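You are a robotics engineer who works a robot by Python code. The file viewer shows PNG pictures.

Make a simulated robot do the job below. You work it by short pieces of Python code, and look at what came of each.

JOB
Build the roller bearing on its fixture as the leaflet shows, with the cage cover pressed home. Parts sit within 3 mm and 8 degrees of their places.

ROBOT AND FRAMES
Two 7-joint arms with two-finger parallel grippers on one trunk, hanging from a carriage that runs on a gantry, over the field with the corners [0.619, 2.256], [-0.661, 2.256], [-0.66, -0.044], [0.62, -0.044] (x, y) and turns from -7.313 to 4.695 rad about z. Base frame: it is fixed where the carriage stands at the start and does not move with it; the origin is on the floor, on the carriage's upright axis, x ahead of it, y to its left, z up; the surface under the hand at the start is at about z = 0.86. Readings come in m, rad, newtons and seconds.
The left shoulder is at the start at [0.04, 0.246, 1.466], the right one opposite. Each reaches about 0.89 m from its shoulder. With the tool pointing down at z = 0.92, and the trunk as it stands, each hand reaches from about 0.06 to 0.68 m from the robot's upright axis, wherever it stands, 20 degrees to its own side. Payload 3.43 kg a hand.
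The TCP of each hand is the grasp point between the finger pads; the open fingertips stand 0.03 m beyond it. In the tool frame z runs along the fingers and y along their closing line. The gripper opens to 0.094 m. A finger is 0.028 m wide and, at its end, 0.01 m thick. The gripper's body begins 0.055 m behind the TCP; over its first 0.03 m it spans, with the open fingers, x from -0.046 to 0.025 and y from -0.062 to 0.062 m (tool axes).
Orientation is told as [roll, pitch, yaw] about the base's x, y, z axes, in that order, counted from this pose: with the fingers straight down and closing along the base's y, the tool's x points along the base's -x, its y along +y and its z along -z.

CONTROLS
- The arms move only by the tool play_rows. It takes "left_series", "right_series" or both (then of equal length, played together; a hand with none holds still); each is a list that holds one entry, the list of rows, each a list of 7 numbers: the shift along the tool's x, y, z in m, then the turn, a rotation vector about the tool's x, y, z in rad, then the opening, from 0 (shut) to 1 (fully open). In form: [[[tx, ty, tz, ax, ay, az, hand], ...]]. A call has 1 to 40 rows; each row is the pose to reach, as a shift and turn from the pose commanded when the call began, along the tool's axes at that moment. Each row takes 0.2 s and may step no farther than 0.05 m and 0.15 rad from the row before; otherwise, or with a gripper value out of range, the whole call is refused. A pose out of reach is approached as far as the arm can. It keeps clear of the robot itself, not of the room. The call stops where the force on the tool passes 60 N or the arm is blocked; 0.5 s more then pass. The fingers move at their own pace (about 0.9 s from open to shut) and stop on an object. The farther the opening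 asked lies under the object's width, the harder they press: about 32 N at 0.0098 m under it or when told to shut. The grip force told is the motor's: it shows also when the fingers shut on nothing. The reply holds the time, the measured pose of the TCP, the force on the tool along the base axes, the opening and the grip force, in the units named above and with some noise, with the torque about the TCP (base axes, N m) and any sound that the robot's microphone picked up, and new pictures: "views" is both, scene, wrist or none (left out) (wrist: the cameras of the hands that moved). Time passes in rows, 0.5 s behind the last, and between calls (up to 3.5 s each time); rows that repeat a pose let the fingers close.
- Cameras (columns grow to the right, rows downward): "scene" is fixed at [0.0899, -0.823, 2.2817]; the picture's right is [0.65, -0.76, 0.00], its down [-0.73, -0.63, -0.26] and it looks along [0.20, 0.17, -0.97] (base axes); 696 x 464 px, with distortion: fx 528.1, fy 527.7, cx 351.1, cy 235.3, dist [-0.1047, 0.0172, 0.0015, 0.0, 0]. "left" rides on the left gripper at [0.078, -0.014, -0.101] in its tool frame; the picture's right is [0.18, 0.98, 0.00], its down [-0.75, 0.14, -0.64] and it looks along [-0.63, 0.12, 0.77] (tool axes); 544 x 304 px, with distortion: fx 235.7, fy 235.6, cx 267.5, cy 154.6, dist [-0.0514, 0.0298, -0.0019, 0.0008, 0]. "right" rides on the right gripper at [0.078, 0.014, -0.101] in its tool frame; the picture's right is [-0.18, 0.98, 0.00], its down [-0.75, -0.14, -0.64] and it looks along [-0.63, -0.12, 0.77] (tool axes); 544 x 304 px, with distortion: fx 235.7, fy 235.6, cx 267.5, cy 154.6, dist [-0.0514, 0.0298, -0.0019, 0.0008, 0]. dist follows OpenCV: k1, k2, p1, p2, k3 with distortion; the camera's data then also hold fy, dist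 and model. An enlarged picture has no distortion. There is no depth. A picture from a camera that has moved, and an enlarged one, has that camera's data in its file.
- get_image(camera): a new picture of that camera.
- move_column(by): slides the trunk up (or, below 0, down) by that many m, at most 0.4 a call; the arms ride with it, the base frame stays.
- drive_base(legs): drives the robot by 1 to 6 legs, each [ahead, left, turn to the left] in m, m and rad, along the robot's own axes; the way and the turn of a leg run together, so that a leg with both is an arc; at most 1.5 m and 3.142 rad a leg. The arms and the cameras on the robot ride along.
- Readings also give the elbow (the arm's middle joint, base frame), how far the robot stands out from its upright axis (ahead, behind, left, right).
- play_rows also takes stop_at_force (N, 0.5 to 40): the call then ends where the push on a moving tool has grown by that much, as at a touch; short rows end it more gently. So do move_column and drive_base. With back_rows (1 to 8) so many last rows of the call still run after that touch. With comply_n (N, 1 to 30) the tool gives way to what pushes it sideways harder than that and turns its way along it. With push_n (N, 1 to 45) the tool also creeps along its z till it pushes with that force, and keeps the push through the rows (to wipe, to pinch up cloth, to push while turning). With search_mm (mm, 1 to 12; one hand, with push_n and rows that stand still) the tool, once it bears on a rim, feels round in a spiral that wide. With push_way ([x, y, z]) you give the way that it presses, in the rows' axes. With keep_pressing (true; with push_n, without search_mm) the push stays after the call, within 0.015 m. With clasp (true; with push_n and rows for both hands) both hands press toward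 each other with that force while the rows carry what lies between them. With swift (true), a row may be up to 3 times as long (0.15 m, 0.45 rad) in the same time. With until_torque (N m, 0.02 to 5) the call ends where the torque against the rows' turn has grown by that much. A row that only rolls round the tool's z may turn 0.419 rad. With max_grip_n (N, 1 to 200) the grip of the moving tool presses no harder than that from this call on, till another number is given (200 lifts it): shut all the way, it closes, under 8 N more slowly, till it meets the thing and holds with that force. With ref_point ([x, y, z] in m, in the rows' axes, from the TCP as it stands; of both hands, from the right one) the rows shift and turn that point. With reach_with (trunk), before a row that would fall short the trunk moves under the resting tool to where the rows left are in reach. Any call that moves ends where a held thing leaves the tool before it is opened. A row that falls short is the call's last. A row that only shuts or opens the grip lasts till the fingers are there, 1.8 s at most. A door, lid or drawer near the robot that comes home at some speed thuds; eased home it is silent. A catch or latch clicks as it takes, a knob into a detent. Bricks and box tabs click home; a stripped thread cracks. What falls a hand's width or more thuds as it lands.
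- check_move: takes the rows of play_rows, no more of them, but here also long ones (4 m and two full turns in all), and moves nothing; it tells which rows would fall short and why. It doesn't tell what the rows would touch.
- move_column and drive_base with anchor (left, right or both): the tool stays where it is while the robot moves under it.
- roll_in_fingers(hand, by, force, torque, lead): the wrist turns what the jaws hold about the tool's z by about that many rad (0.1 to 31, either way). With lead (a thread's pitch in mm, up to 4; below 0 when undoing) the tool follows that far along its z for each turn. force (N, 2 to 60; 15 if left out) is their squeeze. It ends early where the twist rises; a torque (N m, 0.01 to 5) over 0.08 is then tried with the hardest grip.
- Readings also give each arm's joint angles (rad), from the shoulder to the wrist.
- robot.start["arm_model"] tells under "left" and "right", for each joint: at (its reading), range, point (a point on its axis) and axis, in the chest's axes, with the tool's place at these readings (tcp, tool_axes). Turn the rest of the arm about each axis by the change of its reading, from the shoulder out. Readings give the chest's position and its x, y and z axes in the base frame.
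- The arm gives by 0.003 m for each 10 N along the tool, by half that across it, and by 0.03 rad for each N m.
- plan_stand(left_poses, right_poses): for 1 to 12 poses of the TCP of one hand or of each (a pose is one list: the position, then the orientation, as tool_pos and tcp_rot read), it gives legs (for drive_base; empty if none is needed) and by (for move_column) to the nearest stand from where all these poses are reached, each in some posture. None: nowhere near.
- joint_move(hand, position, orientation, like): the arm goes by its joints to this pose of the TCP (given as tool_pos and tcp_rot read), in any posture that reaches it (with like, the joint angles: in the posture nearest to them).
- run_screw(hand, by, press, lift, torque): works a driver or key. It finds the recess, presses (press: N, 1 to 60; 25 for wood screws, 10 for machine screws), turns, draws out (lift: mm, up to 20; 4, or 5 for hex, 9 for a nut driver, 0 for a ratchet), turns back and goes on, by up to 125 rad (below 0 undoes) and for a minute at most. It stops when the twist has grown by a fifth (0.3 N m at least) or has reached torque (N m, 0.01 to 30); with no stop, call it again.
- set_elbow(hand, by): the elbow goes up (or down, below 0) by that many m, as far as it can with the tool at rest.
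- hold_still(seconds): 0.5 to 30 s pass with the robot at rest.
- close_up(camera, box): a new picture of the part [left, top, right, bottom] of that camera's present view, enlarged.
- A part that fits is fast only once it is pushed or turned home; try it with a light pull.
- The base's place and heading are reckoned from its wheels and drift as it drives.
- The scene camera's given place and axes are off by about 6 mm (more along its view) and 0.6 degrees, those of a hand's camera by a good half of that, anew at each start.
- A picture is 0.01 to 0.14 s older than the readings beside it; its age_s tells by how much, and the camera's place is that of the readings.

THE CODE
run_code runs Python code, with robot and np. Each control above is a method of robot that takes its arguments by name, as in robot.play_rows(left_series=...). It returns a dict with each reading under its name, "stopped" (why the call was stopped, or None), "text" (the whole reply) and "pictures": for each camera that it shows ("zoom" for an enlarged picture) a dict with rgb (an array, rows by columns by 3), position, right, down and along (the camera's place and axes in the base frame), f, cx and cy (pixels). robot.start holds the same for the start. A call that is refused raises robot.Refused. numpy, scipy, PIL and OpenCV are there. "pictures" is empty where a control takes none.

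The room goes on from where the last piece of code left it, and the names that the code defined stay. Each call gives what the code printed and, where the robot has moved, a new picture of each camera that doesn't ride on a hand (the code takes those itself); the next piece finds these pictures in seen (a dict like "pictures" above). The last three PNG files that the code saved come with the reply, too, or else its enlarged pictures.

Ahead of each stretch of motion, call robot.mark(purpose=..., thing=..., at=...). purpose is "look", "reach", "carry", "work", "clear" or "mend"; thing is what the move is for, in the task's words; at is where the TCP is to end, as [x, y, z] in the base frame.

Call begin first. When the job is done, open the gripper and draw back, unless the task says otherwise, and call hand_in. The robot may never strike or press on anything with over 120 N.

Request:
begin()

```text
The code runs in /workdir/runs/start0.
clock: 0.0
left_tool_pos: [0.5344, -0.0032, 1.0832]
left_tcp_rot: [0.0, 0.002, 0.0]
left_ft_force: [0.7, 0.6, -0.4]
left_wrist_torque: [0.01, 0.02, 0.01]
left_grip_width: 0.094
left_finger_force: 0.1
left_joint angles: [0.517, -0.201, -0.515, 1.335, 0.3, -1.892, 0.255]
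left_elbow: [0.2257, 0.1638, 1.1927]
right_tool_pos: [0.346, -0.4071, 1.1339]
right_tcp_rot: [0.001, 0.001, 0.0]
right_ft_force: [0.2, -0.7, 0.3]
right_wrist_torque: [0.01, -0.01, 0.01]
right_grip_width: 0.094
right_finger_force: 0.2
right_joint angles: [-0.649, 2.152, 0.087, 2.173, -0.799, 0.052, 2.416]
right_elbow: [0.1787, -0.5299, 1.6008]
trunk travel left (down, up): [-0.619, 0.162]
robot x, y, heading: [-0.0002, -0.0003, 0.005]
stands out: [0.581, 0.094, 0.314, 0.612]
chest position: [0.0001, -0.0001, 1.4664]
chest axes: [[1.0, 0.0, 0.0], [0.0, 1.0, 0.0], [0.0, 0.0, 1.0]]
at 0 s; pictures: scene
```

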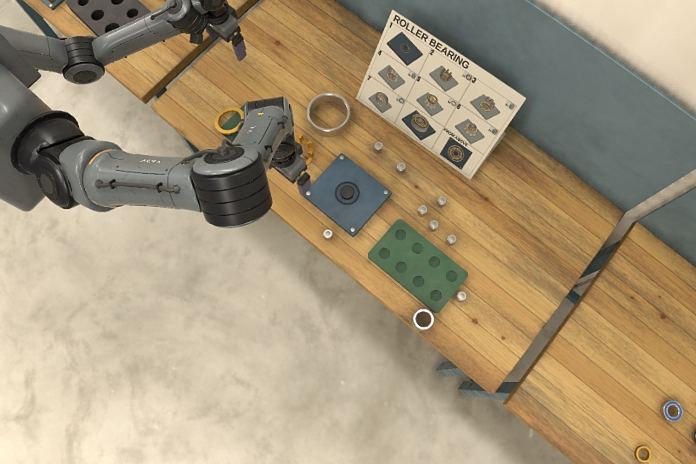

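```python
from PIL import Image
def save(p,name):
    Image.fromarray(p['rgb']).save(name)
print(robot.start.keys())
r=robot.close_up(camera='scene',box=[350,0,540,190])
print(r['text']); z=r['pictures']['zoom']; print({k:(v.shape if k=='rgb' else v) for k,v in z.items()})
save(z,'leaf.png')
r=robot.close_up(camera='scene',box=[200,80,400,250]); save(r['pictures']['zoom'],'a.png')
r=robot.close_up(camera='scene',box=[300,130,500,340]); save(r['pictures']['zoom'],'b.png')
```

```text
dict_keys(['stopped', 'text', 'clock', 'left_tool_pos', 'left_tcp_rot', 'left_ft_force', 'left_wrist_torque', 'left_grip_width', 'left_finger_force', 'left_joint angles', 'left_elbow', 'right_tool_pos', 'right_tcp_rot', 'right_ft_force', 'right_wrist_torque', 'right_grip_width', 'right_finger_force', 'right_joint angles', 'right_elbow', 'trunk travel left (down, up)', 'robot x, y, heading', 'stands out', 'chest position', 'chest axes', 'pictures', 'arm_model'])
2.31 times; it has an f, cx and cy of its own
{'position': array([ 0.0899, -0.823 ,  2.2817]), 'right': array([ 0.6513, -0.7588,  0.    ]), 'down': array([-0.7324, -0.6286, -0.2618]), 'along': array([ 0.1987,  0.1705, -0.9651]), 'f': 1218.7, 'cx': 123.1, 'cy': 564.4, 'age_s': 0.103, 'rgb': (460, 696, 3)}
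at 0 s; pictures: leaf.png, a.png, b.png
```

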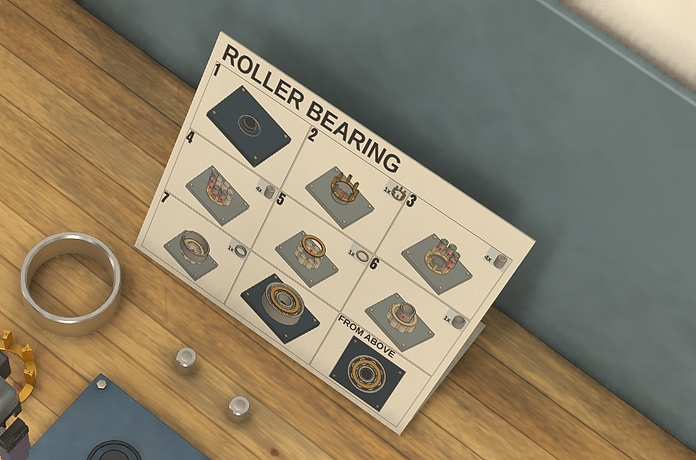

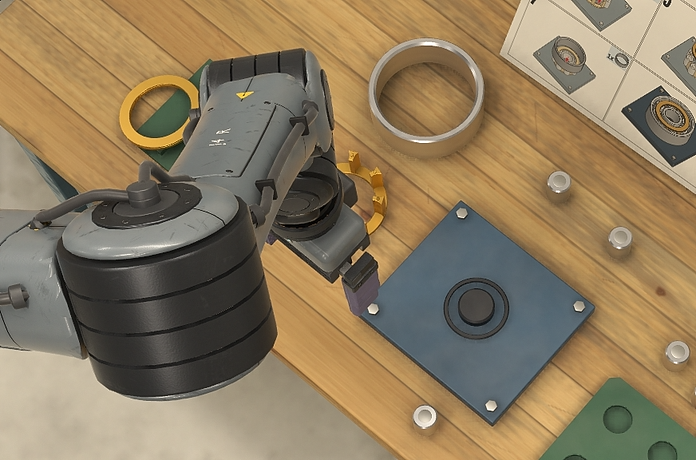

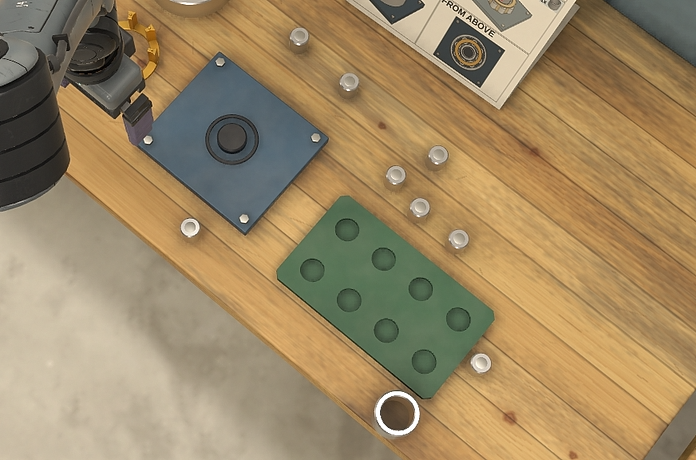

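```python
r=robot.close_up(camera='scene',box=[375,25,475,95]); save(r['pictures']['zoom'],'a.png'); print(r['text'])
r=robot.close_up(camera='scene',box=[355,60,465,145]); save(r['pictures']['zoom'],'b.png')
r=robot.close_up(camera='scene',box=[425,80,530,180]); save(r['pictures']['zoom'],'c.png')
```

```text
6.20 times; it has an f, cx and cy of its own
at 0 s; pictures: a.png, b.png, c.png
```

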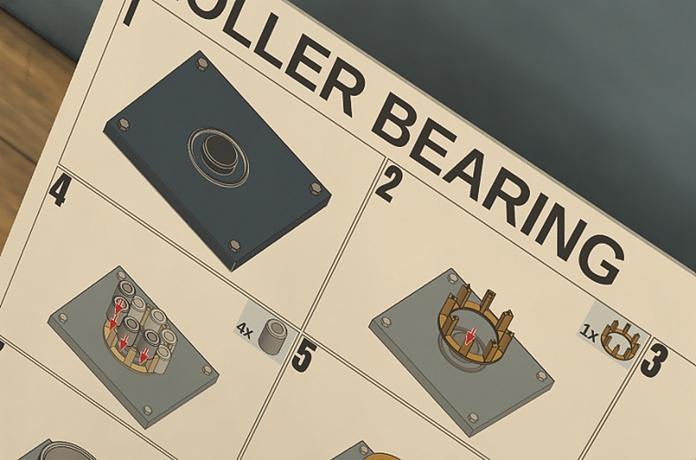

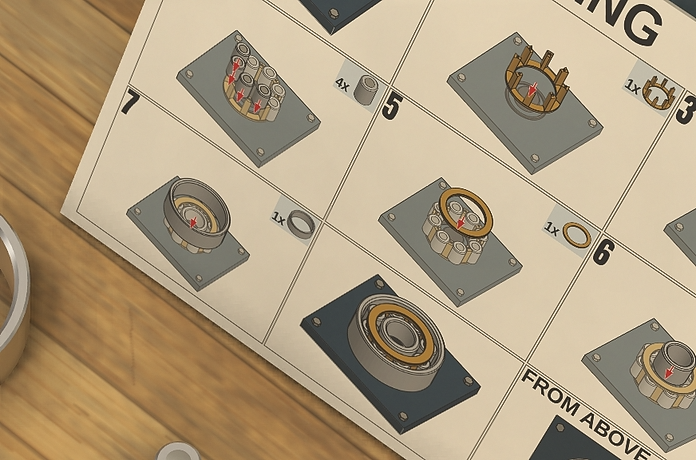

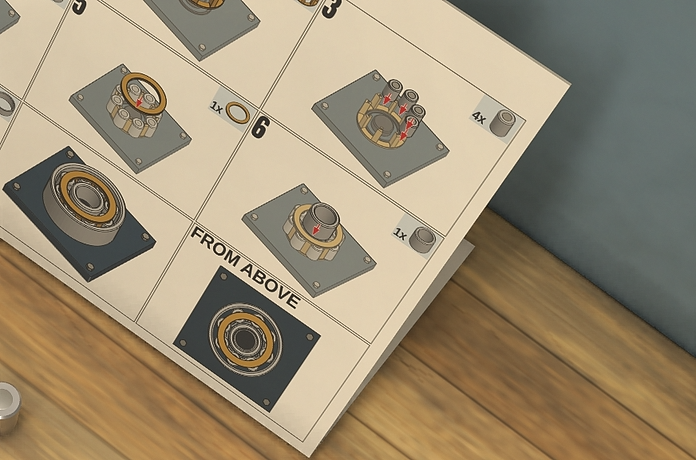

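```python
r=robot.get_image(camera='left'); save(r['pictures']['left'],'a.png'); print(r['text']); print({k:(v.shape if k=='rgb' else v) for k,v in r['pictures']['left'].items()})
L0=r['pictures']['left']
r=robot.get_image(camera='right'); save(r['pictures']['right'],'b.png'); R0=r['pictures']['right']
print({k:(v.shape if k=='rgb' else v) for k,v in R0.items()})
S0=robot.start['pictures']['scene']
print({k:(v.shape if k=='rgb' else v) for k,v in S0.items()})
print(robot.start['arm_model'])
```

```text
taken
{'position': array([ 0.4562, -0.0174,  1.1858]), 'right': array([-0.1836,  0.983 , -0.0015]), 'down': array([0.7542, 0.1418, 0.6411]), 'along': array([ 0.6305,  0.1166, -0.7675]), 'f': 235.7, 'cx': 267.5, 'cy': 154.6, 'fy': 235.6, 'dist': array([-0.0514,  0.0298, -0.0019,  0.0008,  0.    ]), 'model': 'radial', 'age_s': 0.09, 'rgb': (304, 544, 3)}
{'position': array([ 0.269 , -0.3926,  1.237 ]), 'right': array([1.838e-01, 9.829e-01, 5.000e-04]), 'down': array([ 0.7541, -0.1413,  0.6413]), 'along': array([ 0.6305, -0.1174, -0.7673]), 'f': 235.7, 'cx': 267.5, 'cy': 154.6, 'fy': 235.6, 'dist': array([-0.0514,  0.0298, -0.0019,  0.0008,  0.    ]), 'model': 'radial', 'age_s': 0.086, 'rgb': (304, 544, 3)}
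{'position': array([ 0.0899, -0.823 ,  2.2817]), 'right': array([ 0.6513, -0.7588,  0.    ]), 'down': array([-0.7324, -0.6286, -0.2618]), 'along': array([ 0.1987,  0.1705, -0.9651]), 'f': 528.1, 'cx': 351.1, 'cy': 235.3, 'fy': 527.7, 'dist': array([-0.1047,  0.0172,  0.0015,  0.    ,  0.    ]), 'model': 'radial', 'age_s': 0.103, 'rgb': (464, 696, 3)}
{'left': {'at': [0.51644, -0.20001, -0.5147, 1.33535, 0.30037, -1.89211, 0.25569], 'range': [[-1.15192, 2.96706], [-0.40143, 2.56563], [-2.56563, 2.56563], [0.03491, 2.51327], [-1.46608, 1.46608], [-2.00713, 2.00713], [-3.00197, 3.00197]], 'point': [[0.04, 0.1732, 0.0], [0.04, 0.2462, 0.0], [0.0892, 0.226, -0.0866], [0.2261, 0.1638, -0.2726], [0.4627, 0.0154, -0.2169], [0.5344, -0.0034, -0.1922], [0.5344, -0.0034, -0.2472]], 'axis': [[0.0, -1.0, 0.0], [0.8696, 0.0, 0.4938], [-0.484, 0.1987, 0.8522], [-0.5135, -0.8531, -0.0928], [-0.3053, 0.0806, 0.9488], [-0.2532, -0.9674, 0.0007], [0.0003, 0.0007, 1.0]], 'slides': [False, False, False, False, False, False, False], 'tcp': [0.5344, -0.0035, -0.3822], 'tool_axes': [[-1.0, 0.0004, 0.0003], [0.0004, 1.0, -0.0007], [-0.0003, -0.0007, -1.0]]}, 'right': {'at': [-0.64909, 2.15129, 0.08639, 2.17241, -0.79901, 0.05184, 2.41606], 'range': [[-1.15192, 2.96706], [-0.40143, 2.56563], [-2.56563, 2.56563], [0.03491, 2.51327], [-1.46608, 1.46608], [-2.00713, 2.00713], [-3.00197, 3.00197]], 'point': [[0.04, -0.1732, 0.0], [0.04, -0.2462, 0.0], [0.0737, -0.3312, 0.0444], [0.1785, -0.528, 0.131], [0.3441, -0.4037, -0.0645], [0.3472, -0.4064, -0.1425], [0.3472, -0.4064, -0.1975]], 'axis': [[0.0, -1.0, 0.0], [-0.7966, 0.0, 0.6045], [0.3316, -0.8362, 0.4369], [0.4348, 0.5464, 0.7158], [0.7472, -0.6626, 0.0519], [0.6634, 0.7482, 0.0002], [0.0002, 0.0001, -1.0]], 'slides': [False, False, False, False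, False, False, False], 'tcp': [0.3472, -0.4064, -0.3325], 'tool_axes': [[-1.0, -0.0001, -0.0002], [-0.0001, 1.0, 0.0001], [0.0002, 0.0001, -1.0]]}}
at 0 s; pictures: a.png, b.png
```

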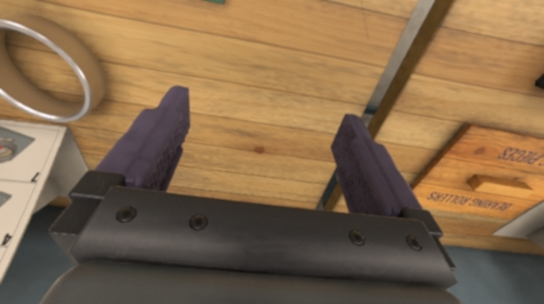

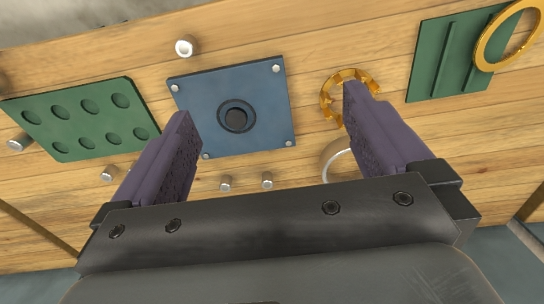

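```python
r=robot.close_up(camera='right',box=[150,20,320,170]); save(r['pictures']['zoom'],'a.png'); print(r['text']); Zr_fix=r['pictures']['zoom']
r=robot.close_up(camera='right',box=[300,55,410,140]); save(r['pictures']['zoom'],'b.png'); Zr_cage=r['pictures']['zoom']
r=robot.close_up(camera='right',box=[395,0,544,110]); save(r['pictures']['zoom'],'c.png'); Zr_cov=r['pictures']['zoom']
for z in (Zr_fix,Zr_cage,Zr_cov): print({k:(v.shape if k=='rgb' else v) for k,v in z.items()})
```

```text
2.01 times; it has an f, cx and cy of its own
{'position': array([ 0.269 , -0.3926,  1.237 ]), 'right': array([1.838e-01, 9.829e-01, 5.000e-04]), 'down': array([ 0.7541, -0.1413,  0.6413]), 'along': array([ 0.6305, -0.1174, -0.7673]), 'f': 474.4, 'cx': 339.1, 'cy': 275.5, 'age_s': 0.086, 'rgb': (307, 544, 3)}
{'position': array([ 0.269 , -0.3926,  1.237 ]), 'right': array([1.838e-01, 9.829e-01, 5.000e-04]), 'down': array([ 0.7541, -0.1413,  0.6413]), 'along': array([ 0.6305, -0.1174, -0.7673]), 'f': 837.0, 'cx': -42.9, 'cy': 359.0, 'age_s': 0.086, 'rgb': (307, 544, 3)}
{'position': array([ 0.269 , -0.3926,  1.237 ]), 'right': array([1.838e-01, 9.829e-01, 5.000e-04]), 'down': array([ 0.7541, -0.1413,  0.6413]), 'along': array([ 0.6305, -0.1174, -0.7673]), 'f': 642.1, 'cx': -220.7, 'cy': 428.1, 'age_s': 0.086, 'rgb': (307, 544, 3)}
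at 0 s; pictures: a.png, b.png, c.png
```

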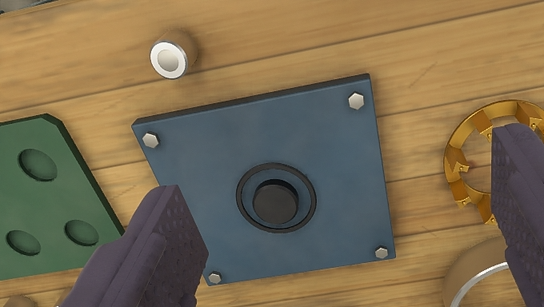

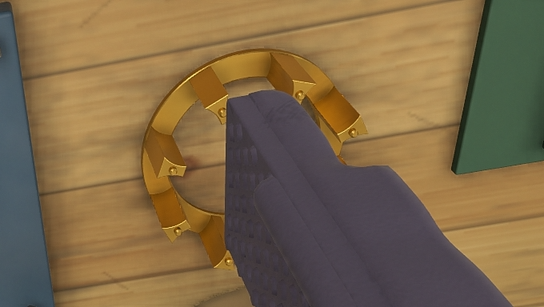

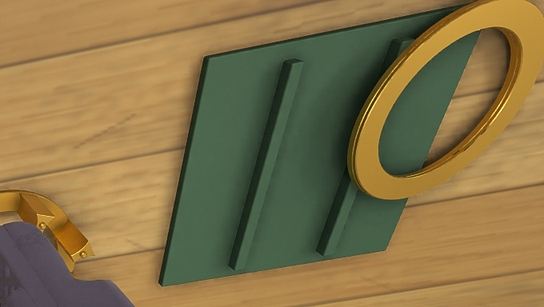

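```python
def zoom(cam,box,name=None):
    r=robot.close_up(camera=cam,box=box); z=r['pictures']['zoom']
    if name: save(z,name)
    return z
Zs_cov=zoom('scene',[205,90,275,150],'a.png')
Zs_out=zoom('scene',[285,85,375,175],'b.png')
Zs_fix=zoom('scene',[295,145,405,245],'c.png')
```

```text
at 0 s; pictures: a.png, b.png, c.png
```

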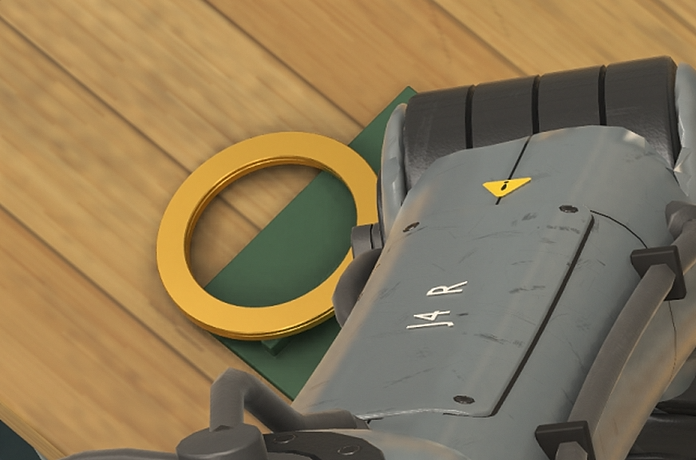

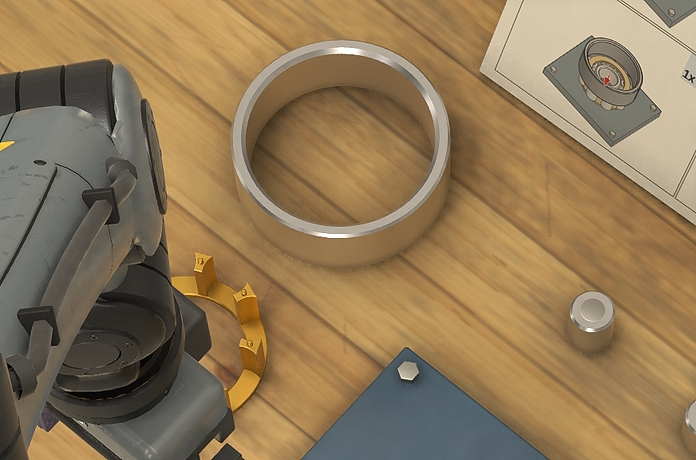

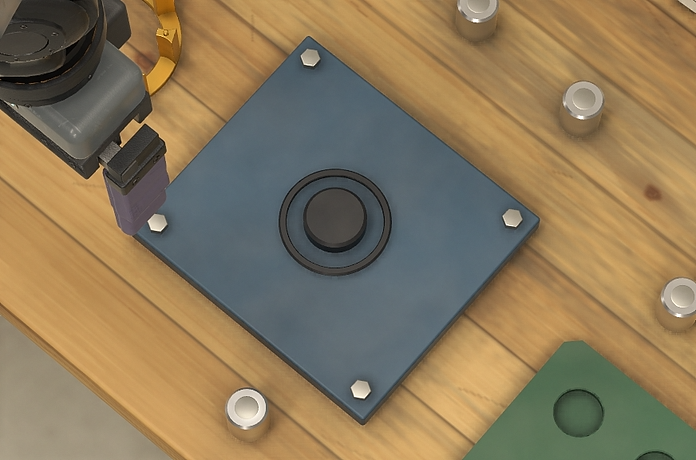

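```python
Zs_r1=zoom('scene',[360,130,440,185],'a.png')
Zs_r2=zoom('scene',[400,188,480,252],'b.png')
Zs_r3=zoom('scene',[400,278,485,340],'c.png')
```

```text
at 0 s; pictures: a.png, b.png, c.png
```

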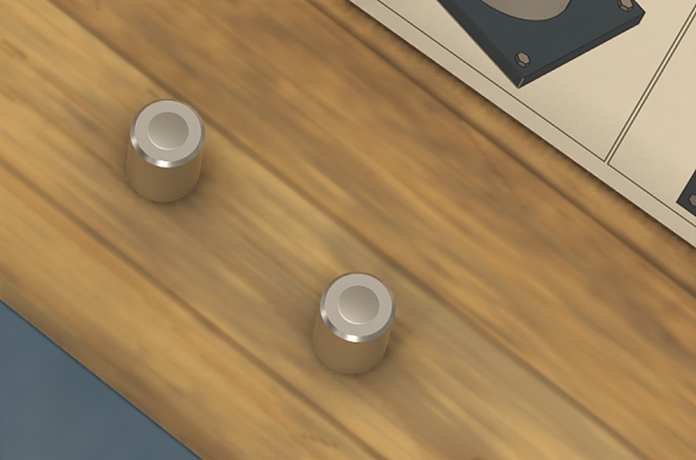

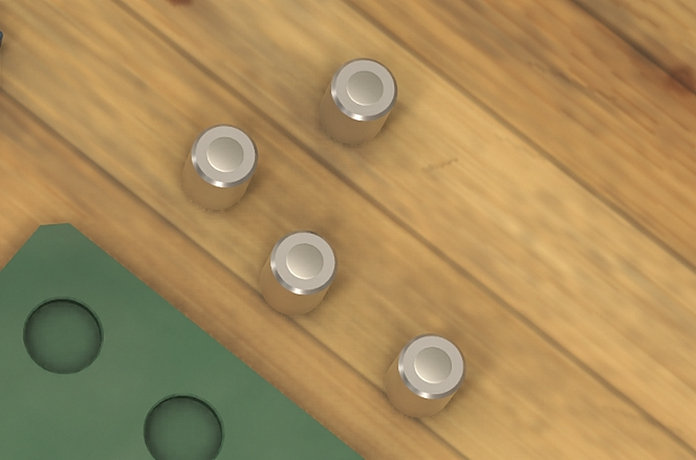

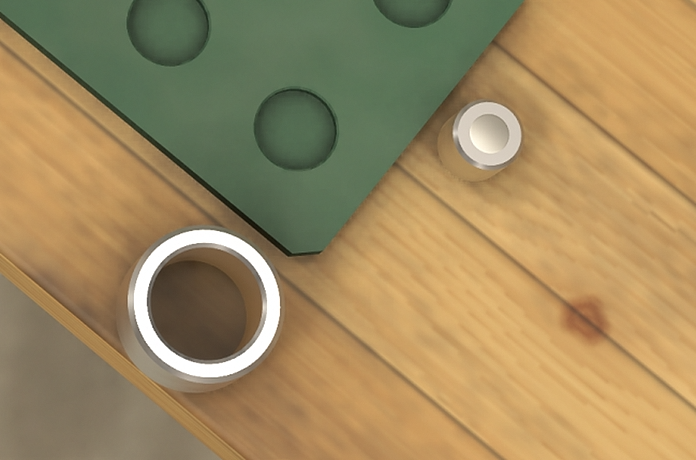

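```python
import cv2
from scipy.spatial.transform import Rotation as Rot
from scipy.optimize import least_squares
np.set_printoptions(precision=4,suppress=True,linewidth=150)
def camR(p):
    M=np.array([p['right'],p['down'],p['along']]).T
    U,_,Vt=np.linalg.svd(M); return U@Vt
def ray(p,uv):
    uv=np.asarray(uv,float)
    if 'dist' in p and p['dist'] is not None:
        K=np.array([[p['f'],0,p['cx']],[0,p.get('fy',p['f']),p['cy']],[0,0,1]])
        xy=cv2.undistortPoints(uv.reshape(-1,1,2),K,np.array(p['dist'],float)).reshape(-1,2)
    else:
        xy=(uv.reshape(-1,2)-[p['cx'],p['cy']])/p['f']
    d=np.c_[xy,np.ones(len(xy))]@camR(p).T
    d/=np.linalg.norm(d,axis=1)[:,None]
    return d[0] if uv.ndim==1 else d
def onz(p,uv,z):
    d=ray(p,uv); o=np.array(p['position'])
    return o+d*((z-o[2])/d[...,2])[...,None]
def proj(p,X):
    X=np.asarray(X,float); c=(X.reshape(-1,3)-p['position'])@camR(p)
    x=c[:,0]/c[:,2]; y=c[:,1]/c[:,2]
    if 'dist' in p and p['dist'] is not None:
        k1,k2,p1,p2,k3=p['dist']; r2=x*x+y*y; s=1+k1*r2+k2*r2*r2+k3*r2**3
        x,y=x*s+2*p1*x*y+p2*(r2+2*x*x), y*s+p1*(r2+2*y*y)+2*p2*x*y
    uv=np.c_[x*p['f']+p['cx'],y*p.get('fy',p['f'])+p['cy']]
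    return uv[0] if X.ndim==1 else uv
def tri(obs):
    A=np.zeros((3,3));b=np.zeros(3)
    for p,uv in obs:
        d=ray(p,uv); M=np.eye(3)-np.outer(d,d); A+=M; b+=M@p['position']
    X=np.linalg.solve(A,b)
    e=[np.linalg.norm(np.cross(X-p['position'],ray(p,uv))) for p,uv in obs]
    return X,np.array(e)
bs=[(361,389),(158,222),(310,58),(512,218)]; br=[(150,140),(356,101),(381,253),(215,278)]
for a,b in zip(bs,br):
    print(tri([(Zs_fix,a),(Zr_fix,b)]), onz(Zs_fix,a,0.875), onz(Zr_fix,b,0.875))
print('post',tri([(Zs_fix,(335,217)),(Zr_fix,(274,204))]))
print('ring',tri([(Zs_fix,(335,221.5)),(Zr_fix,(276,198))]))
print('roller',tri([(Zs_fix,(247,407)),(Zr_fix,(168,61))]))
for nm,p,uv in [('r1',Zs_r1,(168,131)),('r2',Zs_r1,(358,305)),('r3',Zs_r2,(364,88)),('r4',Zs_r2,(225,154)),('r5',Zs_r2,(304,261)),('r6',Zs_r2,(432,365)),('r7',Zs_r3,(489,133)),('r8',Zs_fix,(247,407)),('inner',Zs_r3,(206,303)),('outer',Zs_out,(341,138)),('cover',Zs_cov,(270,232))]:
    print(nm,onz(p,uv,0.89))
```

```text
(array([ 0.3954, -0.5682,  0.8812]), array([0.0015, 0.0015])) [ 0.3952 -0.5675  0.875 ] [ 0.3992 -0.5712  0.875 ]
(array([ 0.3949, -0.4039,  0.8816]), array([0.0015, 0.0015])) [ 0.3949 -0.4027  0.875 ] [ 0.3988 -0.4036  0.875 ]
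(array([ 0.5361, -0.4043,  0.8865]), array([0.0017, 0.0017])) [ 0.5386 -0.4023  0.875 ] [ 0.5463 -0.4035  0.875 ]
(array([ 0.5384, -0.5671,  0.8832]), array([0.002, 0.002])) [ 0.5393 -0.5668  0.875 ] [ 0.5468 -0.5704  0.875 ]
post (array([ 0.4659, -0.4861,  0.8889]), array([0.0012, 0.0012]))
ring (array([ 0.4664, -0.4856,  0.8784]), array([0.0011, 0.0011]))
roller (array([ 0.3404, -0.5259,  0.8915]), array([0.0015, 0.0015]))
r1 [ 0.6309 -0.4622  0.89  ]
r2 [ 0.6235 -0.5534  0.89  ]
r3 [ 0.6198 -0.704   0.89  ]
r4 [ 0.5633 -0.6798  0.89  ]
r5 [ 0.5492 -0.7299  0.89  ]
r6 [ 0.5485 -0.7928  0.89  ]
r7 [ 0.4416 -0.91    0.89  ]
r8 [ 0.3391 -0.5257  0.89  ]
inner [ 0.3267 -0.8703  0.89  ]
outer [ 0.619  -0.2815  0.89  ]
cover [ 0.4099 -0.0773  0.89  ]
at 0 s; pictures: none, as the robot has not moved
```

```python
def zbig(cam,box,name,crop=None,s=2):
    z=zoom(cam,box); im=Image.fromarray(z['rgb'])
    if crop: im=im.crop(crop)
    im.resize((int(im.width*s),int(im.height*s)),Image.LANCZOS).save(name); return z
Zl_top=zbig('scene',[435,133,478,174],'a.png',s=1.5)
Zl_2=zbig('scene',[425,60,470,96],'b.png',s=1.5)
Zl_3=zbig('scene',[465,88,505,122],'c.png',s=1.5)
print(Zl_top['f'])
```

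```text
5788.3
at 0 s; pictures: a.png, b.png, c.png
```

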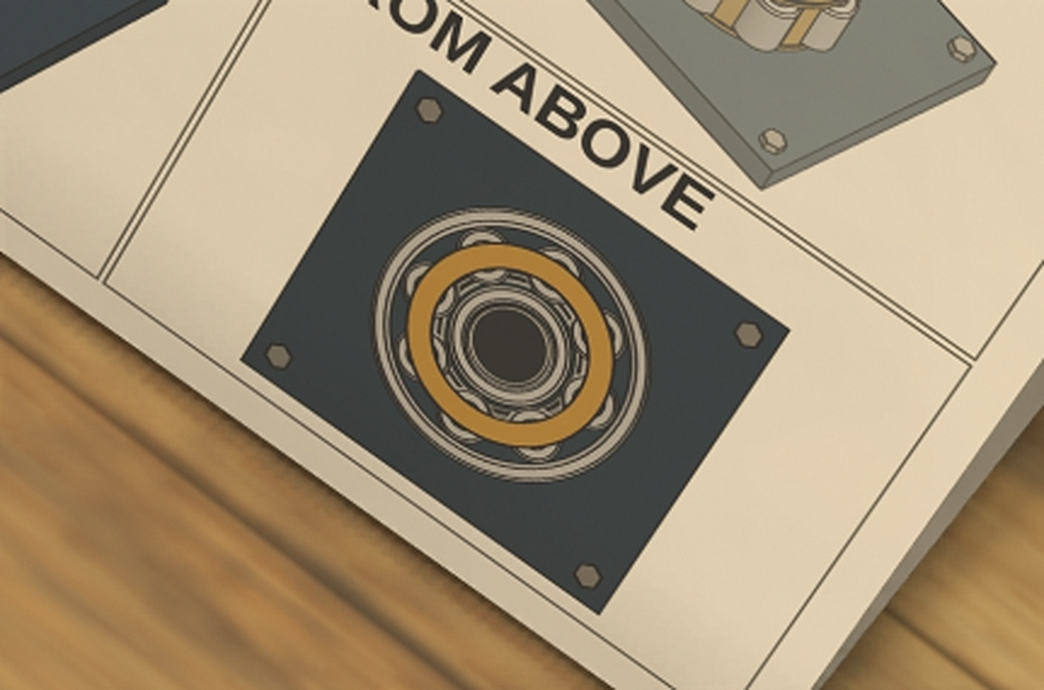

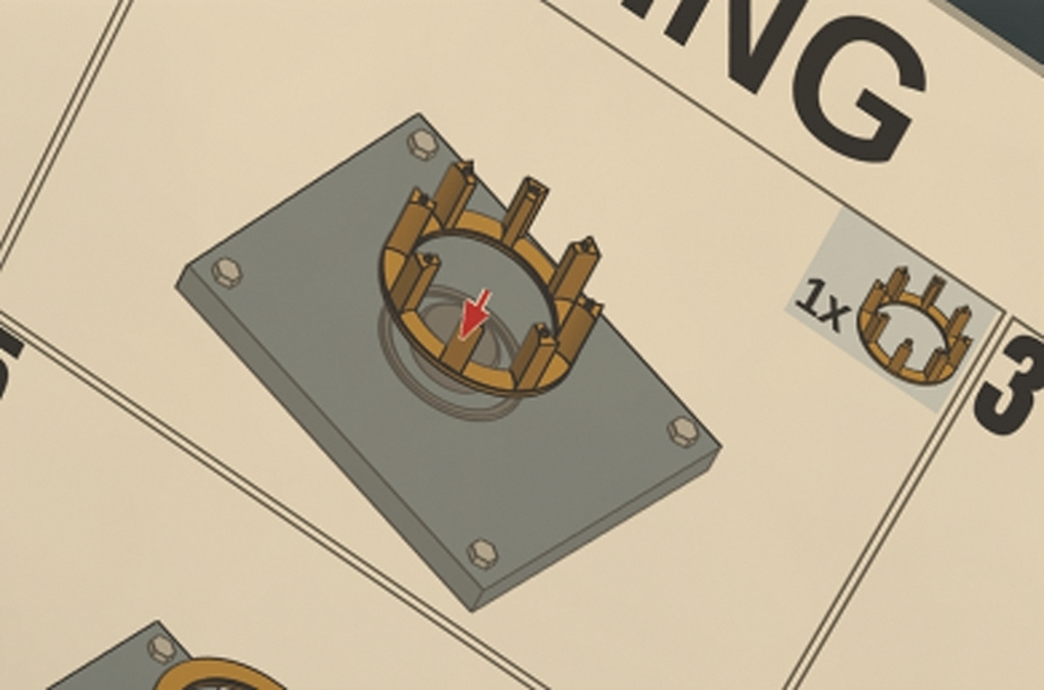

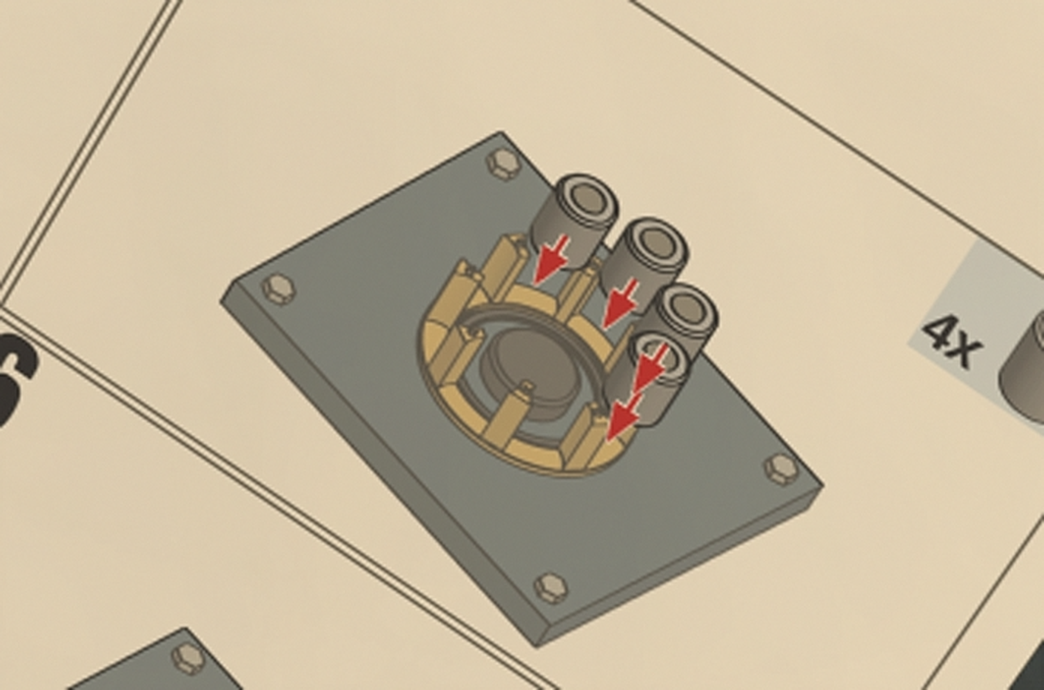

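```python
src=np.array([(418,70),(790,330),(599,614),(241,360)],np.float32)/1.5
# real plate corners from the scene
cs=[(308,36),(539,217),(363,417),(132,233)]
print([onz(Zs_fix,c,0.876) for c in cs])
W,H=0.19,0.168
s=5000
dst=np.array([(0,0),(W*s,0),(W*s,H*s),(0,H*s)],np.float32)
Hm=cv2.getPerspectiveTransform(src,dst)
im=cv2.warpPerspective(Zl_top['rgb'],Hm,(int(W*s),int(H*s)),flags=cv2.INTER_CUBIC)
Image.fromarray(im).save('a.png')
zbig('scene',[395,105,440,145],'b.png',s=1.5);
zbig('scene',[412,86,462,122],'c.png',s=1.5);
```

```text
[array([ 0.5488, -0.3919,  0.876 ]), array([ 0.5503, -0.5792,  0.876 ]), array([ 0.3824, -0.58  ,  0.876 ]), array([ 0.3789, -0.3956,  0.876 ])]
at 0 s; pictures: a.png, b.png, c.png
```

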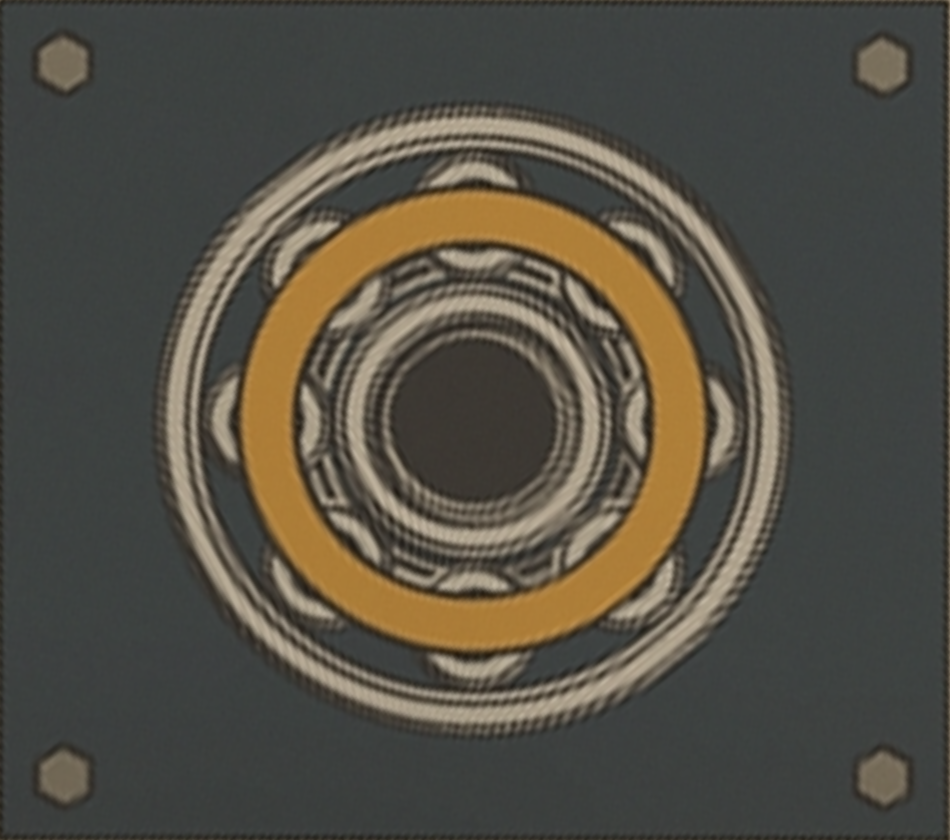

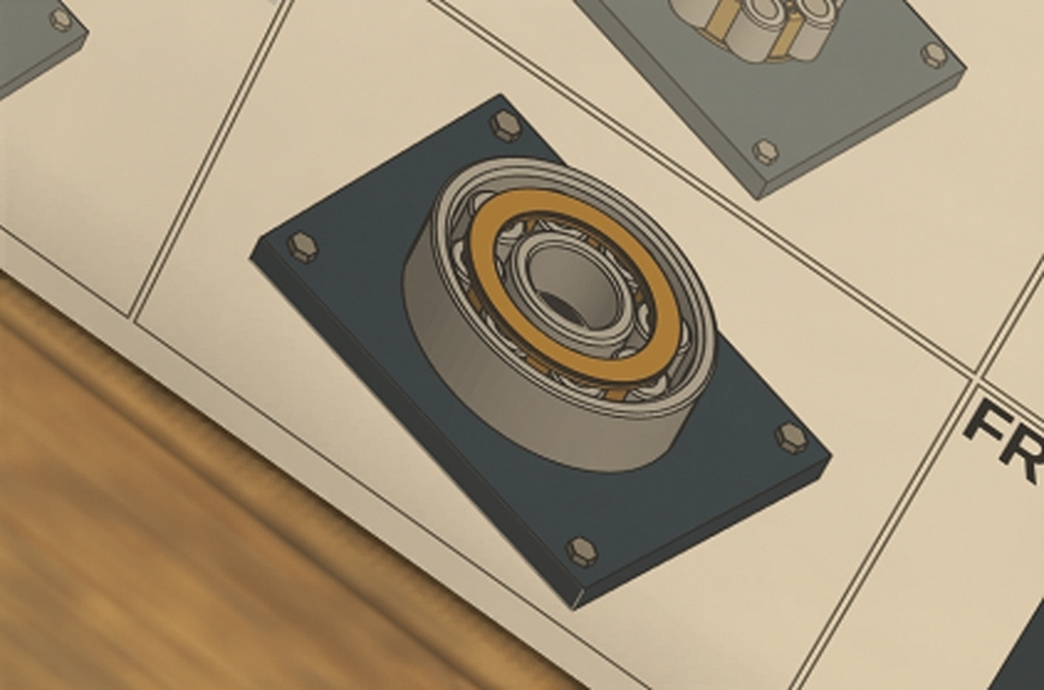

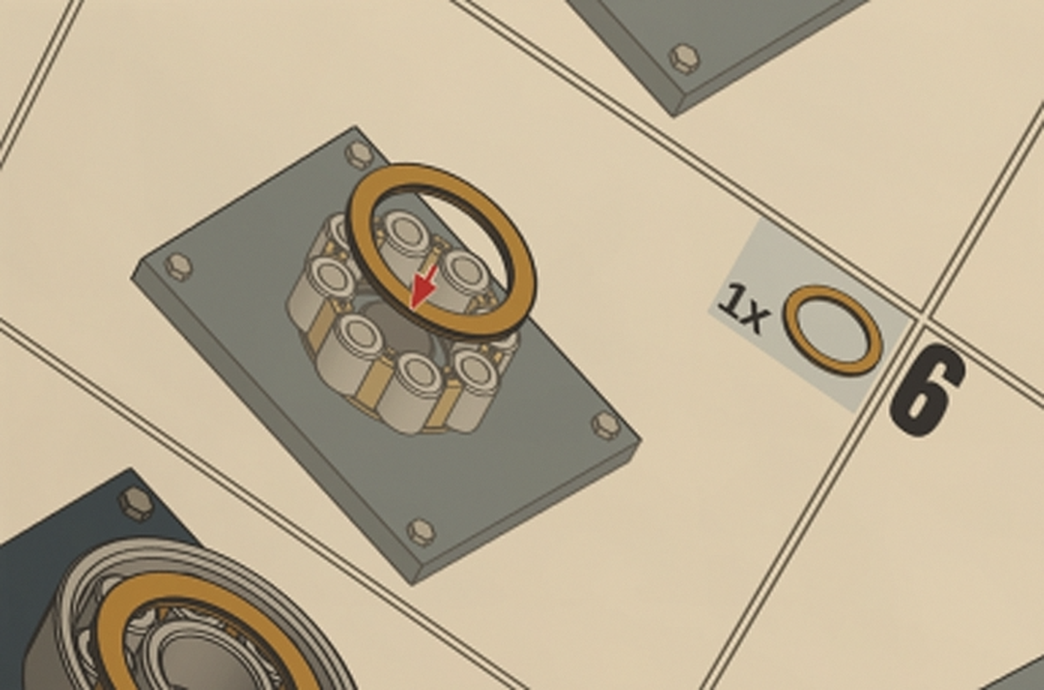

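```python
poses=[[0.467,-0.486,0.92,0,0,0],[0.467,-0.486,0.92,0,0,-1.57],[0.467,-0.486,1.0,0,0,-0.8],[0.44,-0.91,0.90,0,0,-1.2],[0.327,-0.87,0.90,0,0,-1.2],[0.62,-0.704,0.90,0,0,-0.8],[0.55,-0.79,0.90,0,0,-0.8],[0.44,-0.91,0.97,0,0,-1.2],[0.47,-0.29,0.9,0,0,0],[0.62,-0.34,0.92,0,0,0]]
r=robot.plan_stand(right_poses=poses); print(r)
AM=robot.start['arm_model']
def fk(hand,q,full=False):
    m=AM[hand]; R=np.eye(3); t=np.zeros(3); pts=[];axs=[]
    for i in range(7):
        p=np.array(m['point'][i]); a=np.array(m['axis'][i]); a=a/np.linalg.norm(a)
        pts.append(R@p+t); axs.append(R@a)
        Ri=Rot.from_rotvec(a*(q[i]-m['at'][i])).as_matrix()
        t=t+R@(p-Ri@p); R=R@Ri
    P=R@np.array(m['tcp'])+t; Rt=R@np.array(m['tool_axes']).T
    return (P,Rt,np.array(pts),np.array(axs)) if full else (P,Rt)
R_DOWN=np.diag([-1.,1,-1])
def rpy2R(rpy): return Rot.from_euler('xyz',rpy).as_matrix()@R_DOWN
def R2rpy(R): return Rot.from_matrix(R@R_DOWN.T).as_euler('xyz')
print(fk('right',robot.start['right_joint angles']))
# leaflet and wall
for nm,uv,z in [('leafBL',(356,98),0.86),('leafBR',(471,180),0.86),('wall1',(330,3),0.86),('wall2',(620,210),0.86),('edge1',(160,110),0.86),('edge2',(495,395),0.86)]:
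    print(nm,onz(S0,uv,z))
for z in (1.05,1.1,1.15): print(onz(S0,(392,10),z),onz(S0,(525,97),z))
```

```text
{'stopped': None, 'text': 'legs: [[0.2249, -0.0441, 0.0], [0.0, 0.0, -0.262]]\nby: -0.3', 'legs': [[0.2249, -0.0441, 0.0], [0.0, 0.0, -0.262]], 'by': -0.3, 'pictures': {}}
(array([ 0.3473, -0.4061, -0.3323]), array([[-1.    , -0.0013,  0.0004],
       [-0.0013,  1.    ,  0.0001],
       [-0.0004,  0.0001, -1.    ]]))
leafBL [ 0.7194 -0.3023  0.86  ]
leafBR [ 0.7343 -0.7268  0.86  ]
wall1 [ 0.9323 -0.0097  0.86  ]
wall2 [ 0.9503 -1.1152  0.86  ]
edge1 [0.3041 0.1285 0.86  ]
edge2 [ 0.2992 -1.1398  0.86  ]
[ 0.9149 -0.2659  1.05  ] [ 0.934  -0.7076  1.05  ]
[ 0.8814 -0.2885  1.1   ] [ 0.8997 -0.7123  1.1   ]
[ 0.8479 -0.3111  1.15  ] [ 0.8654 -0.717   1.15  ]
at 0 s; pictures: scene
```

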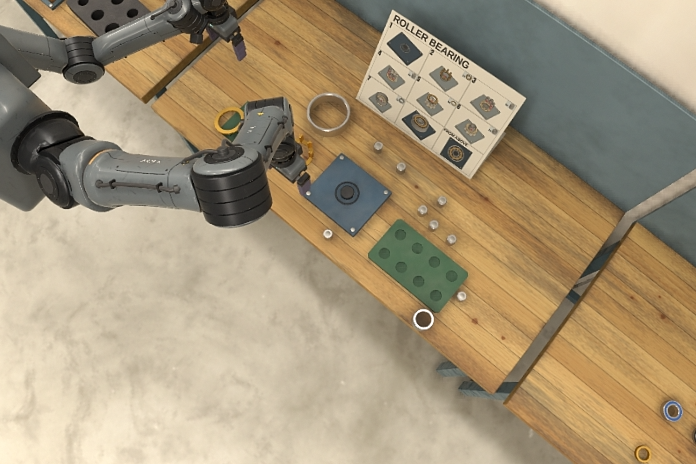

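```python
z=zoom('scene',[0,0,260,240],'a.png')
def ik(hand,P,R,q0,iters=80,margin=0.05,wnull=0.1):
    m=AM[hand]; lo,hi=np.array(m['range']).T; lo=lo+margin; hi=hi-margin; q=np.clip(np.array(q0,float),lo,hi)
    for k in range(iters):
        p,Rt,pts,axs=fk(hand,q,True)
        e=np.r_[P-p,0.3*Rot.from_matrix(R@Rt.T).as_rotvec()]
        J=np.r_[np.cross(axs,p-pts).T,0.3*axs.T]
        Ji=J.T@np.linalg.inv(J@J.T+1e-4*np.eye(6))
        g=-((q-(lo+hi)/2)/((hi-lo)/2))**5*wnull
        dq=Ji@e+(np.eye(7)-Ji@J)@g*(k<iters-15)
        n=np.abs(dq).max()
        if n>0.3: dq*=0.3/n
        q=np.clip(q+dq,lo,hi)
        if np.linalg.norm(e)<2e-4 and k>10: break
    return q,np.linalg.norm(e)
def tochest(stand,P,R):
    Rc=Rot.from_euler('z',stand[2]).as_matrix()
    return Rc.T@(np.array(P)-[stand[0],stand[1],stand[3]]),Rc.T@R
qR0=np.array(robot.start['right_joint angles']); qL0=np.array(robot.start['left_joint angles'])
tg={'cage':(0.47,-0.29,0.91),'fix':(0.467,-0.486,0.92),'r1':(0.631,-0.462,0.9),'r3':(0.62,-0.704,0.9),'r6':(0.548,-0.793,0.9),'r7':(0.442,-0.91,0.9),'r8':(0.339,-0.526,0.9),'in':(0.327,-0.87,0.9),'cov':(0.41,-0.08,0.9),'out':(0.62,-0.28,0.92)}
for stand in [(0.225,-0.044,-0.262,1.166),(0.25,-0.044,-0.4,1.27),(0.3,-0.044,-0.5,1.27),(0.3,-0.044,-0.3,1.27),(0.35,-0.044,-0.5,1.3),(0.4,-0.044,-0.6,1.3)]:
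    print(stand)
    for nm,P in tg.items():
        s=''
        for yaw in np.radians([-135,-90,-45,0,45,90,135,180]):
            q,e=ik('right',*tochest(stand,P,rpy2R([0,0,yaw])),qR0)
            s+=' %5.1f'%(e*1000) if e>1e-3 else '    ok'
        q,e=ik('right',*tochest(stand,P,rpy2R([0,0,0])),qR0)
        print('  ',nm.ljust(5),s,q.round(2))
```

```text
(0.225, -0.044, -0.262, 1.166)
   cage   737.0 500.2 257.5  24.2  17.5  17.6  17.7  17.7 [-0.99  2.5   0.97  2.46 -1.08  0.1   2.95]
   fix    494.6 260.5  32.2    ok    ok    ok    ok 729.9 [-0.45  2.19  0.21  2.3  -0.98  0.21  2.31]
   r1     543.6 274.5  27.6    ok    ok    ok    ok 782.0 [-0.95  2.5   0.62  1.8  -0.94  0.36  2.34]
   r3     333.1  75.9    ok    ok    ok    ok    ok 740.0 [-1.    2.44  0.25  1.22 -0.79  0.69  1.82]
   r6     229.3    ok    ok    ok    ok    ok    ok 552.6 [-0.97  2.34  0.08  1.1  -0.72  0.78  1.65]
   r7     164.9  35.6   8.4    ok    ok    ok    ok 634.3 [-1.1   2.23 -0.19  0.77 -0.38  1.06  1.63]
   r8     411.3 176.3   8.7   9.5   9.8   9.9  10.0 646.6 [ 0.29  2.09 -0.64  2.46 -0.99  0.08  2.  ]
   in      55.4    ok    ok    ok    ok    ok    ok  49.5 [-0.45  2.04 -0.45  1.2  -0.78  0.71  1.25]
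   cov    804.8 585.5 385.0 244.1 270.1 278.7 278.7 278.7 [-1.1   2.52  1.46  2.46 -1.31  0.08  2.95]
   out    627.9 395.7 171.6  70.2  70.1  70.1  70.1 852.1 [-1.1   2.52  1.11  1.96 -1.19  0.24  2.75]
(0.25, -0.044, -0.4, 1.27)
   cage   675.3 459.8 239.3 108.5 108.5 108.5 108.5 897.8 [-1.1   2.52  0.83  2.36 -0.92 -0.18  2.92]
   fix    515.5 262.6  14.4    ok    ok    ok    ok 757.1 [-0.94  2.32  0.4   2.17 -0.79  0.    2.26]
   r1     540.6 329.6 114.2 101.5 101.5 101.4 101.4 757.9 [-1.1   2.52  0.67  1.68 -0.81  0.23  2.31]
   r3     408.8 213.9 118.2 115.9 115.3 115.2 115.2 942.3 [-1.1   2.52  0.27  1.13 -0.52  0.66  1.97]
   r6     338.0 173.8 120.5 115.3 113.9 113.7 113.7 619.3 [-1.1   2.52  0.03  1.03 -0.28  0.77  1.96]
   r7     291.8 210.7 196.2 190.4 195.0 190.5 190.6 444.8 [-1.1   2.33 -0.1   0.71 -0.05  0.97  1.89]
   r8     372.7 137.5    ok    ok    ok    ok    ok 746.0 [-0.52  1.96 -0.15  2.31 -0.82 -0.17  1.92]
   in     160.6  14.4    ok    ok    ok    ok    ok 373.0 [-1.08  2.1  -0.02  1.08 -0.52  0.68  1.4 ]
   cov    786.5 584.9 419.6 341.7 402.7 404.2 404.2 404.2 [-1.1   2.52  1.25  2.46 -1.31 -0.18  2.95]
   out    613.3 407.1 233.3 188.1 188.1 188.1 188.0 827.1 [-1.1   2.52  0.95  1.94 -0.95  0.08  2.74]
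(0.3, -0.044, -0.5, 1.27)
   cage   671.9 454.5 236.8 124.4 124.4 124.4 124.4 888.9 [-1.1   2.52  0.86  2.44 -0.94 -0.24  2.93]
   fix    504.7 250.9   6.8    ok    ok    ok    ok 744.4 [-0.95  2.33  0.41  2.22 -0.79 -0.03  2.22]
   r1     528.2 319.4 114.3 106.8 106.8 106.7 106.7 745.5 [-1.1   2.52  0.71  1.77 -0.83  0.17  2.29]
   r3     404.3 204.1 114.9 113.4 113.0 113.0 113.0 790.6 [-1.1   2.52  0.35  1.19 -0.59  0.6   1.89]
   r6     334.8 164.3 111.7 107.9 107.1 107.0 107.0 620.7 [-1.1   2.52  0.1   1.07 -0.36  0.74  1.86]
   r7     290.3 208.7 193.7 192.7 192.6 192.4 192.4 446.2 [-1.1   2.39 -0.09  0.75 -0.06  0.95  1.84]
   r8     348.1 112.9    ok    ok    ok    ok    ok 685.9 [-0.53  1.97 -0.15  2.33 -0.81 -0.18  1.84]
   in     163.7  29.8  16.4  10.7   9.5   8.9   8.4 369.7 [-1.1   2.18 -0.06  1.08 -0.41  0.71  1.44]
   cov    773.6 578.9 428.3 374.9 455.6 466.0 466.0 986.4 [-1.1   2.52  1.28  2.46 -1.34 -0.16  2.95]
   out    611.0 406.8 235.7 198.0 198.0 198.0 198.0 828.0 [-1.1   2.52  0.99  2.05 -0.97  0.02  2.76]
(0.3, -0.044, -0.3, 1.27)
   cage   737.2 508.1 280.5 107.7 112.2 112.2 112.2 112.2 [-1.1   2.52  0.73  2.46 -0.93 -0.33  2.95]
   fix    458.1 224.1    ok    ok    ok    ok    ok 692.9 [-0.67  2.07  0.08  2.35 -0.84 -0.13  2.19]
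   r1     556.9 319.4  68.1   2.3    ok    ok    ok 812.9 [-1.1   2.46  0.51  1.93 -0.76  0.1   2.37]
   r3     353.7 130.9  17.4   7.2    ok    ok    ok 622.1 [-1.1   2.34  0.23  1.37 -0.62  0.48  1.86]
   r6     263.2  61.1  11.5    ok    ok    ok    ok 490.8 [-1.1   2.23  0.09  1.21 -0.55  0.6   1.68]
   r7     210.5 110.8  95.8  95.0  94.9  94.9  94.9 378.4 [-1.1   2.14 -0.17  0.84 -0.14  0.89  1.73]
   r8     326.9  91.2    ok    ok    ok    ok    ok 562.7 [-0.06  2.07 -0.88  2.42 -0.55 -0.23  1.77]
   in        ok    ok    ok    ok    ok    ok    ok    ok [-0.61  1.86 -0.37  1.15 -0.68  0.58  1.17]
   cov    819.1 616.8 448.9 362.8 414.6 448.5 448.5 448.5 [-1.1   2.52  1.26  2.46 -1.35 -0.15  2.95]
   out    658.6 441.0 229.0 111.4 111.4 111.4 111.3 884.1 [-1.1   2.52  0.87  2.14 -0.94 -0.02  2.86]
(0.35, -0.044, -0.5, 1.3)
   cage   693.2 473.2 269.0 172.7 172.8 172.8 172.8 908.5 [-1.1   2.52  0.72  2.46 -0.88 -0.42  2.93]
   fix    491.2 226.4    ok    ok    ok    ok    ok 742.8 [-0.96  2.25  0.28  2.28 -0.73 -0.16  2.14]
   r1     547.5 338.4 105.9  90.4  90.4  90.3  90.3 767.0 [-1.1   2.52  0.6   1.89 -0.73  0.07  2.32]
   r3     399.9 194.2  92.9  91.4  91.0  91.0  91.0 717.8 [-1.1   2.52  0.24  1.32 -0.47  0.51  1.92]
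   r6     323.7 152.4 107.0 104.1 103.5 103.4 103.4 537.3 [-1.1   2.48  0.05  1.17 -0.3   0.64  1.83]
   r7     283.8 205.3 195.3 194.9 194.8 194.7 194.7 436.9 [-1.1   2.31 -0.08  0.8  -0.07  0.88  1.76]
   r8     301.0  66.2    ok    ok    ok    ok    ok 536.5 [-0.37  1.92 -0.49  2.33 -0.68 -0.27  1.67]
   in     158.4  41.5  33.8  31.7  31.4  31.3  31.2 356.6 [-1.1   2.11 -0.1   1.08 -0.33  0.68  1.41]
   cov    788.8 601.7 462.4 422.1 509.5 560.0 560.1 996.9 [-1.1   2.52  1.22  2.46 -1.38 -0.22  2.95]
   out    632.4 428.9 247.6 192.9 192.9 192.8 192.8 851.2 [-1.1   2.52  0.91  2.17 -0.91 -0.1   2.82]
(0.4, -0.044, -0.6, 1.3)
   cage   670.2 456.1 269.9 208.6 208.6 208.7 208.6 892.3 [-1.1   2.52  0.7   2.46 -0.9  -0.47  2.88]
   fix    465.6 200.5    ok    ok    ok    ok    ok 720.0 [-0.96  2.25  0.28  2.31 -0.72 -0.19  2.06]
   r1     532.9 323.7 102.2  95.1  95.1  95.1  95.1 752.6 [-1.1   2.52  0.63  1.95 -0.74  0.02  2.28]
   r3     392.7 184.4  93.9  93.0  92.8  92.8  92.8 686.2 [-1.1   2.52  0.3   1.36 -0.52  0.47  1.85]
   r6     319.1 147.8 108.4 104.7 103.8 103.7 103.7 534.2 [-1.1   2.52  0.08  1.19 -0.32  0.62  1.78]
   r7     287.7 213.2 205.4 205.1 205.0 205.0 205.0 437.6 [-1.1   2.37 -0.07  0.8  -0.07  0.88  1.72]
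   r8     266.8  34.3    ok    ok    ok    ok    ok 502.3 [-0.36  1.93 -0.5   2.32 -0.66 -0.26  1.56]
   in     168.9  71.0  66.4  65.4  65.2  65.2  65.2 353.8 [-1.1   2.18 -0.1   1.05 -0.27  0.71  1.41]
   cov    776.1 597.1 472.1 451.0 552.0 757.3 679.0 979.3 [-1.1   2.52  1.23  2.46 -1.4  -0.21  2.95]
   out    626.6 424.7 246.6 202.3 202.4 202.3 202.3 845.6 [-1.1   2.52  0.93  2.26 -0.93 -0.16  2.82]
at 0 s; pictures: a.png
```

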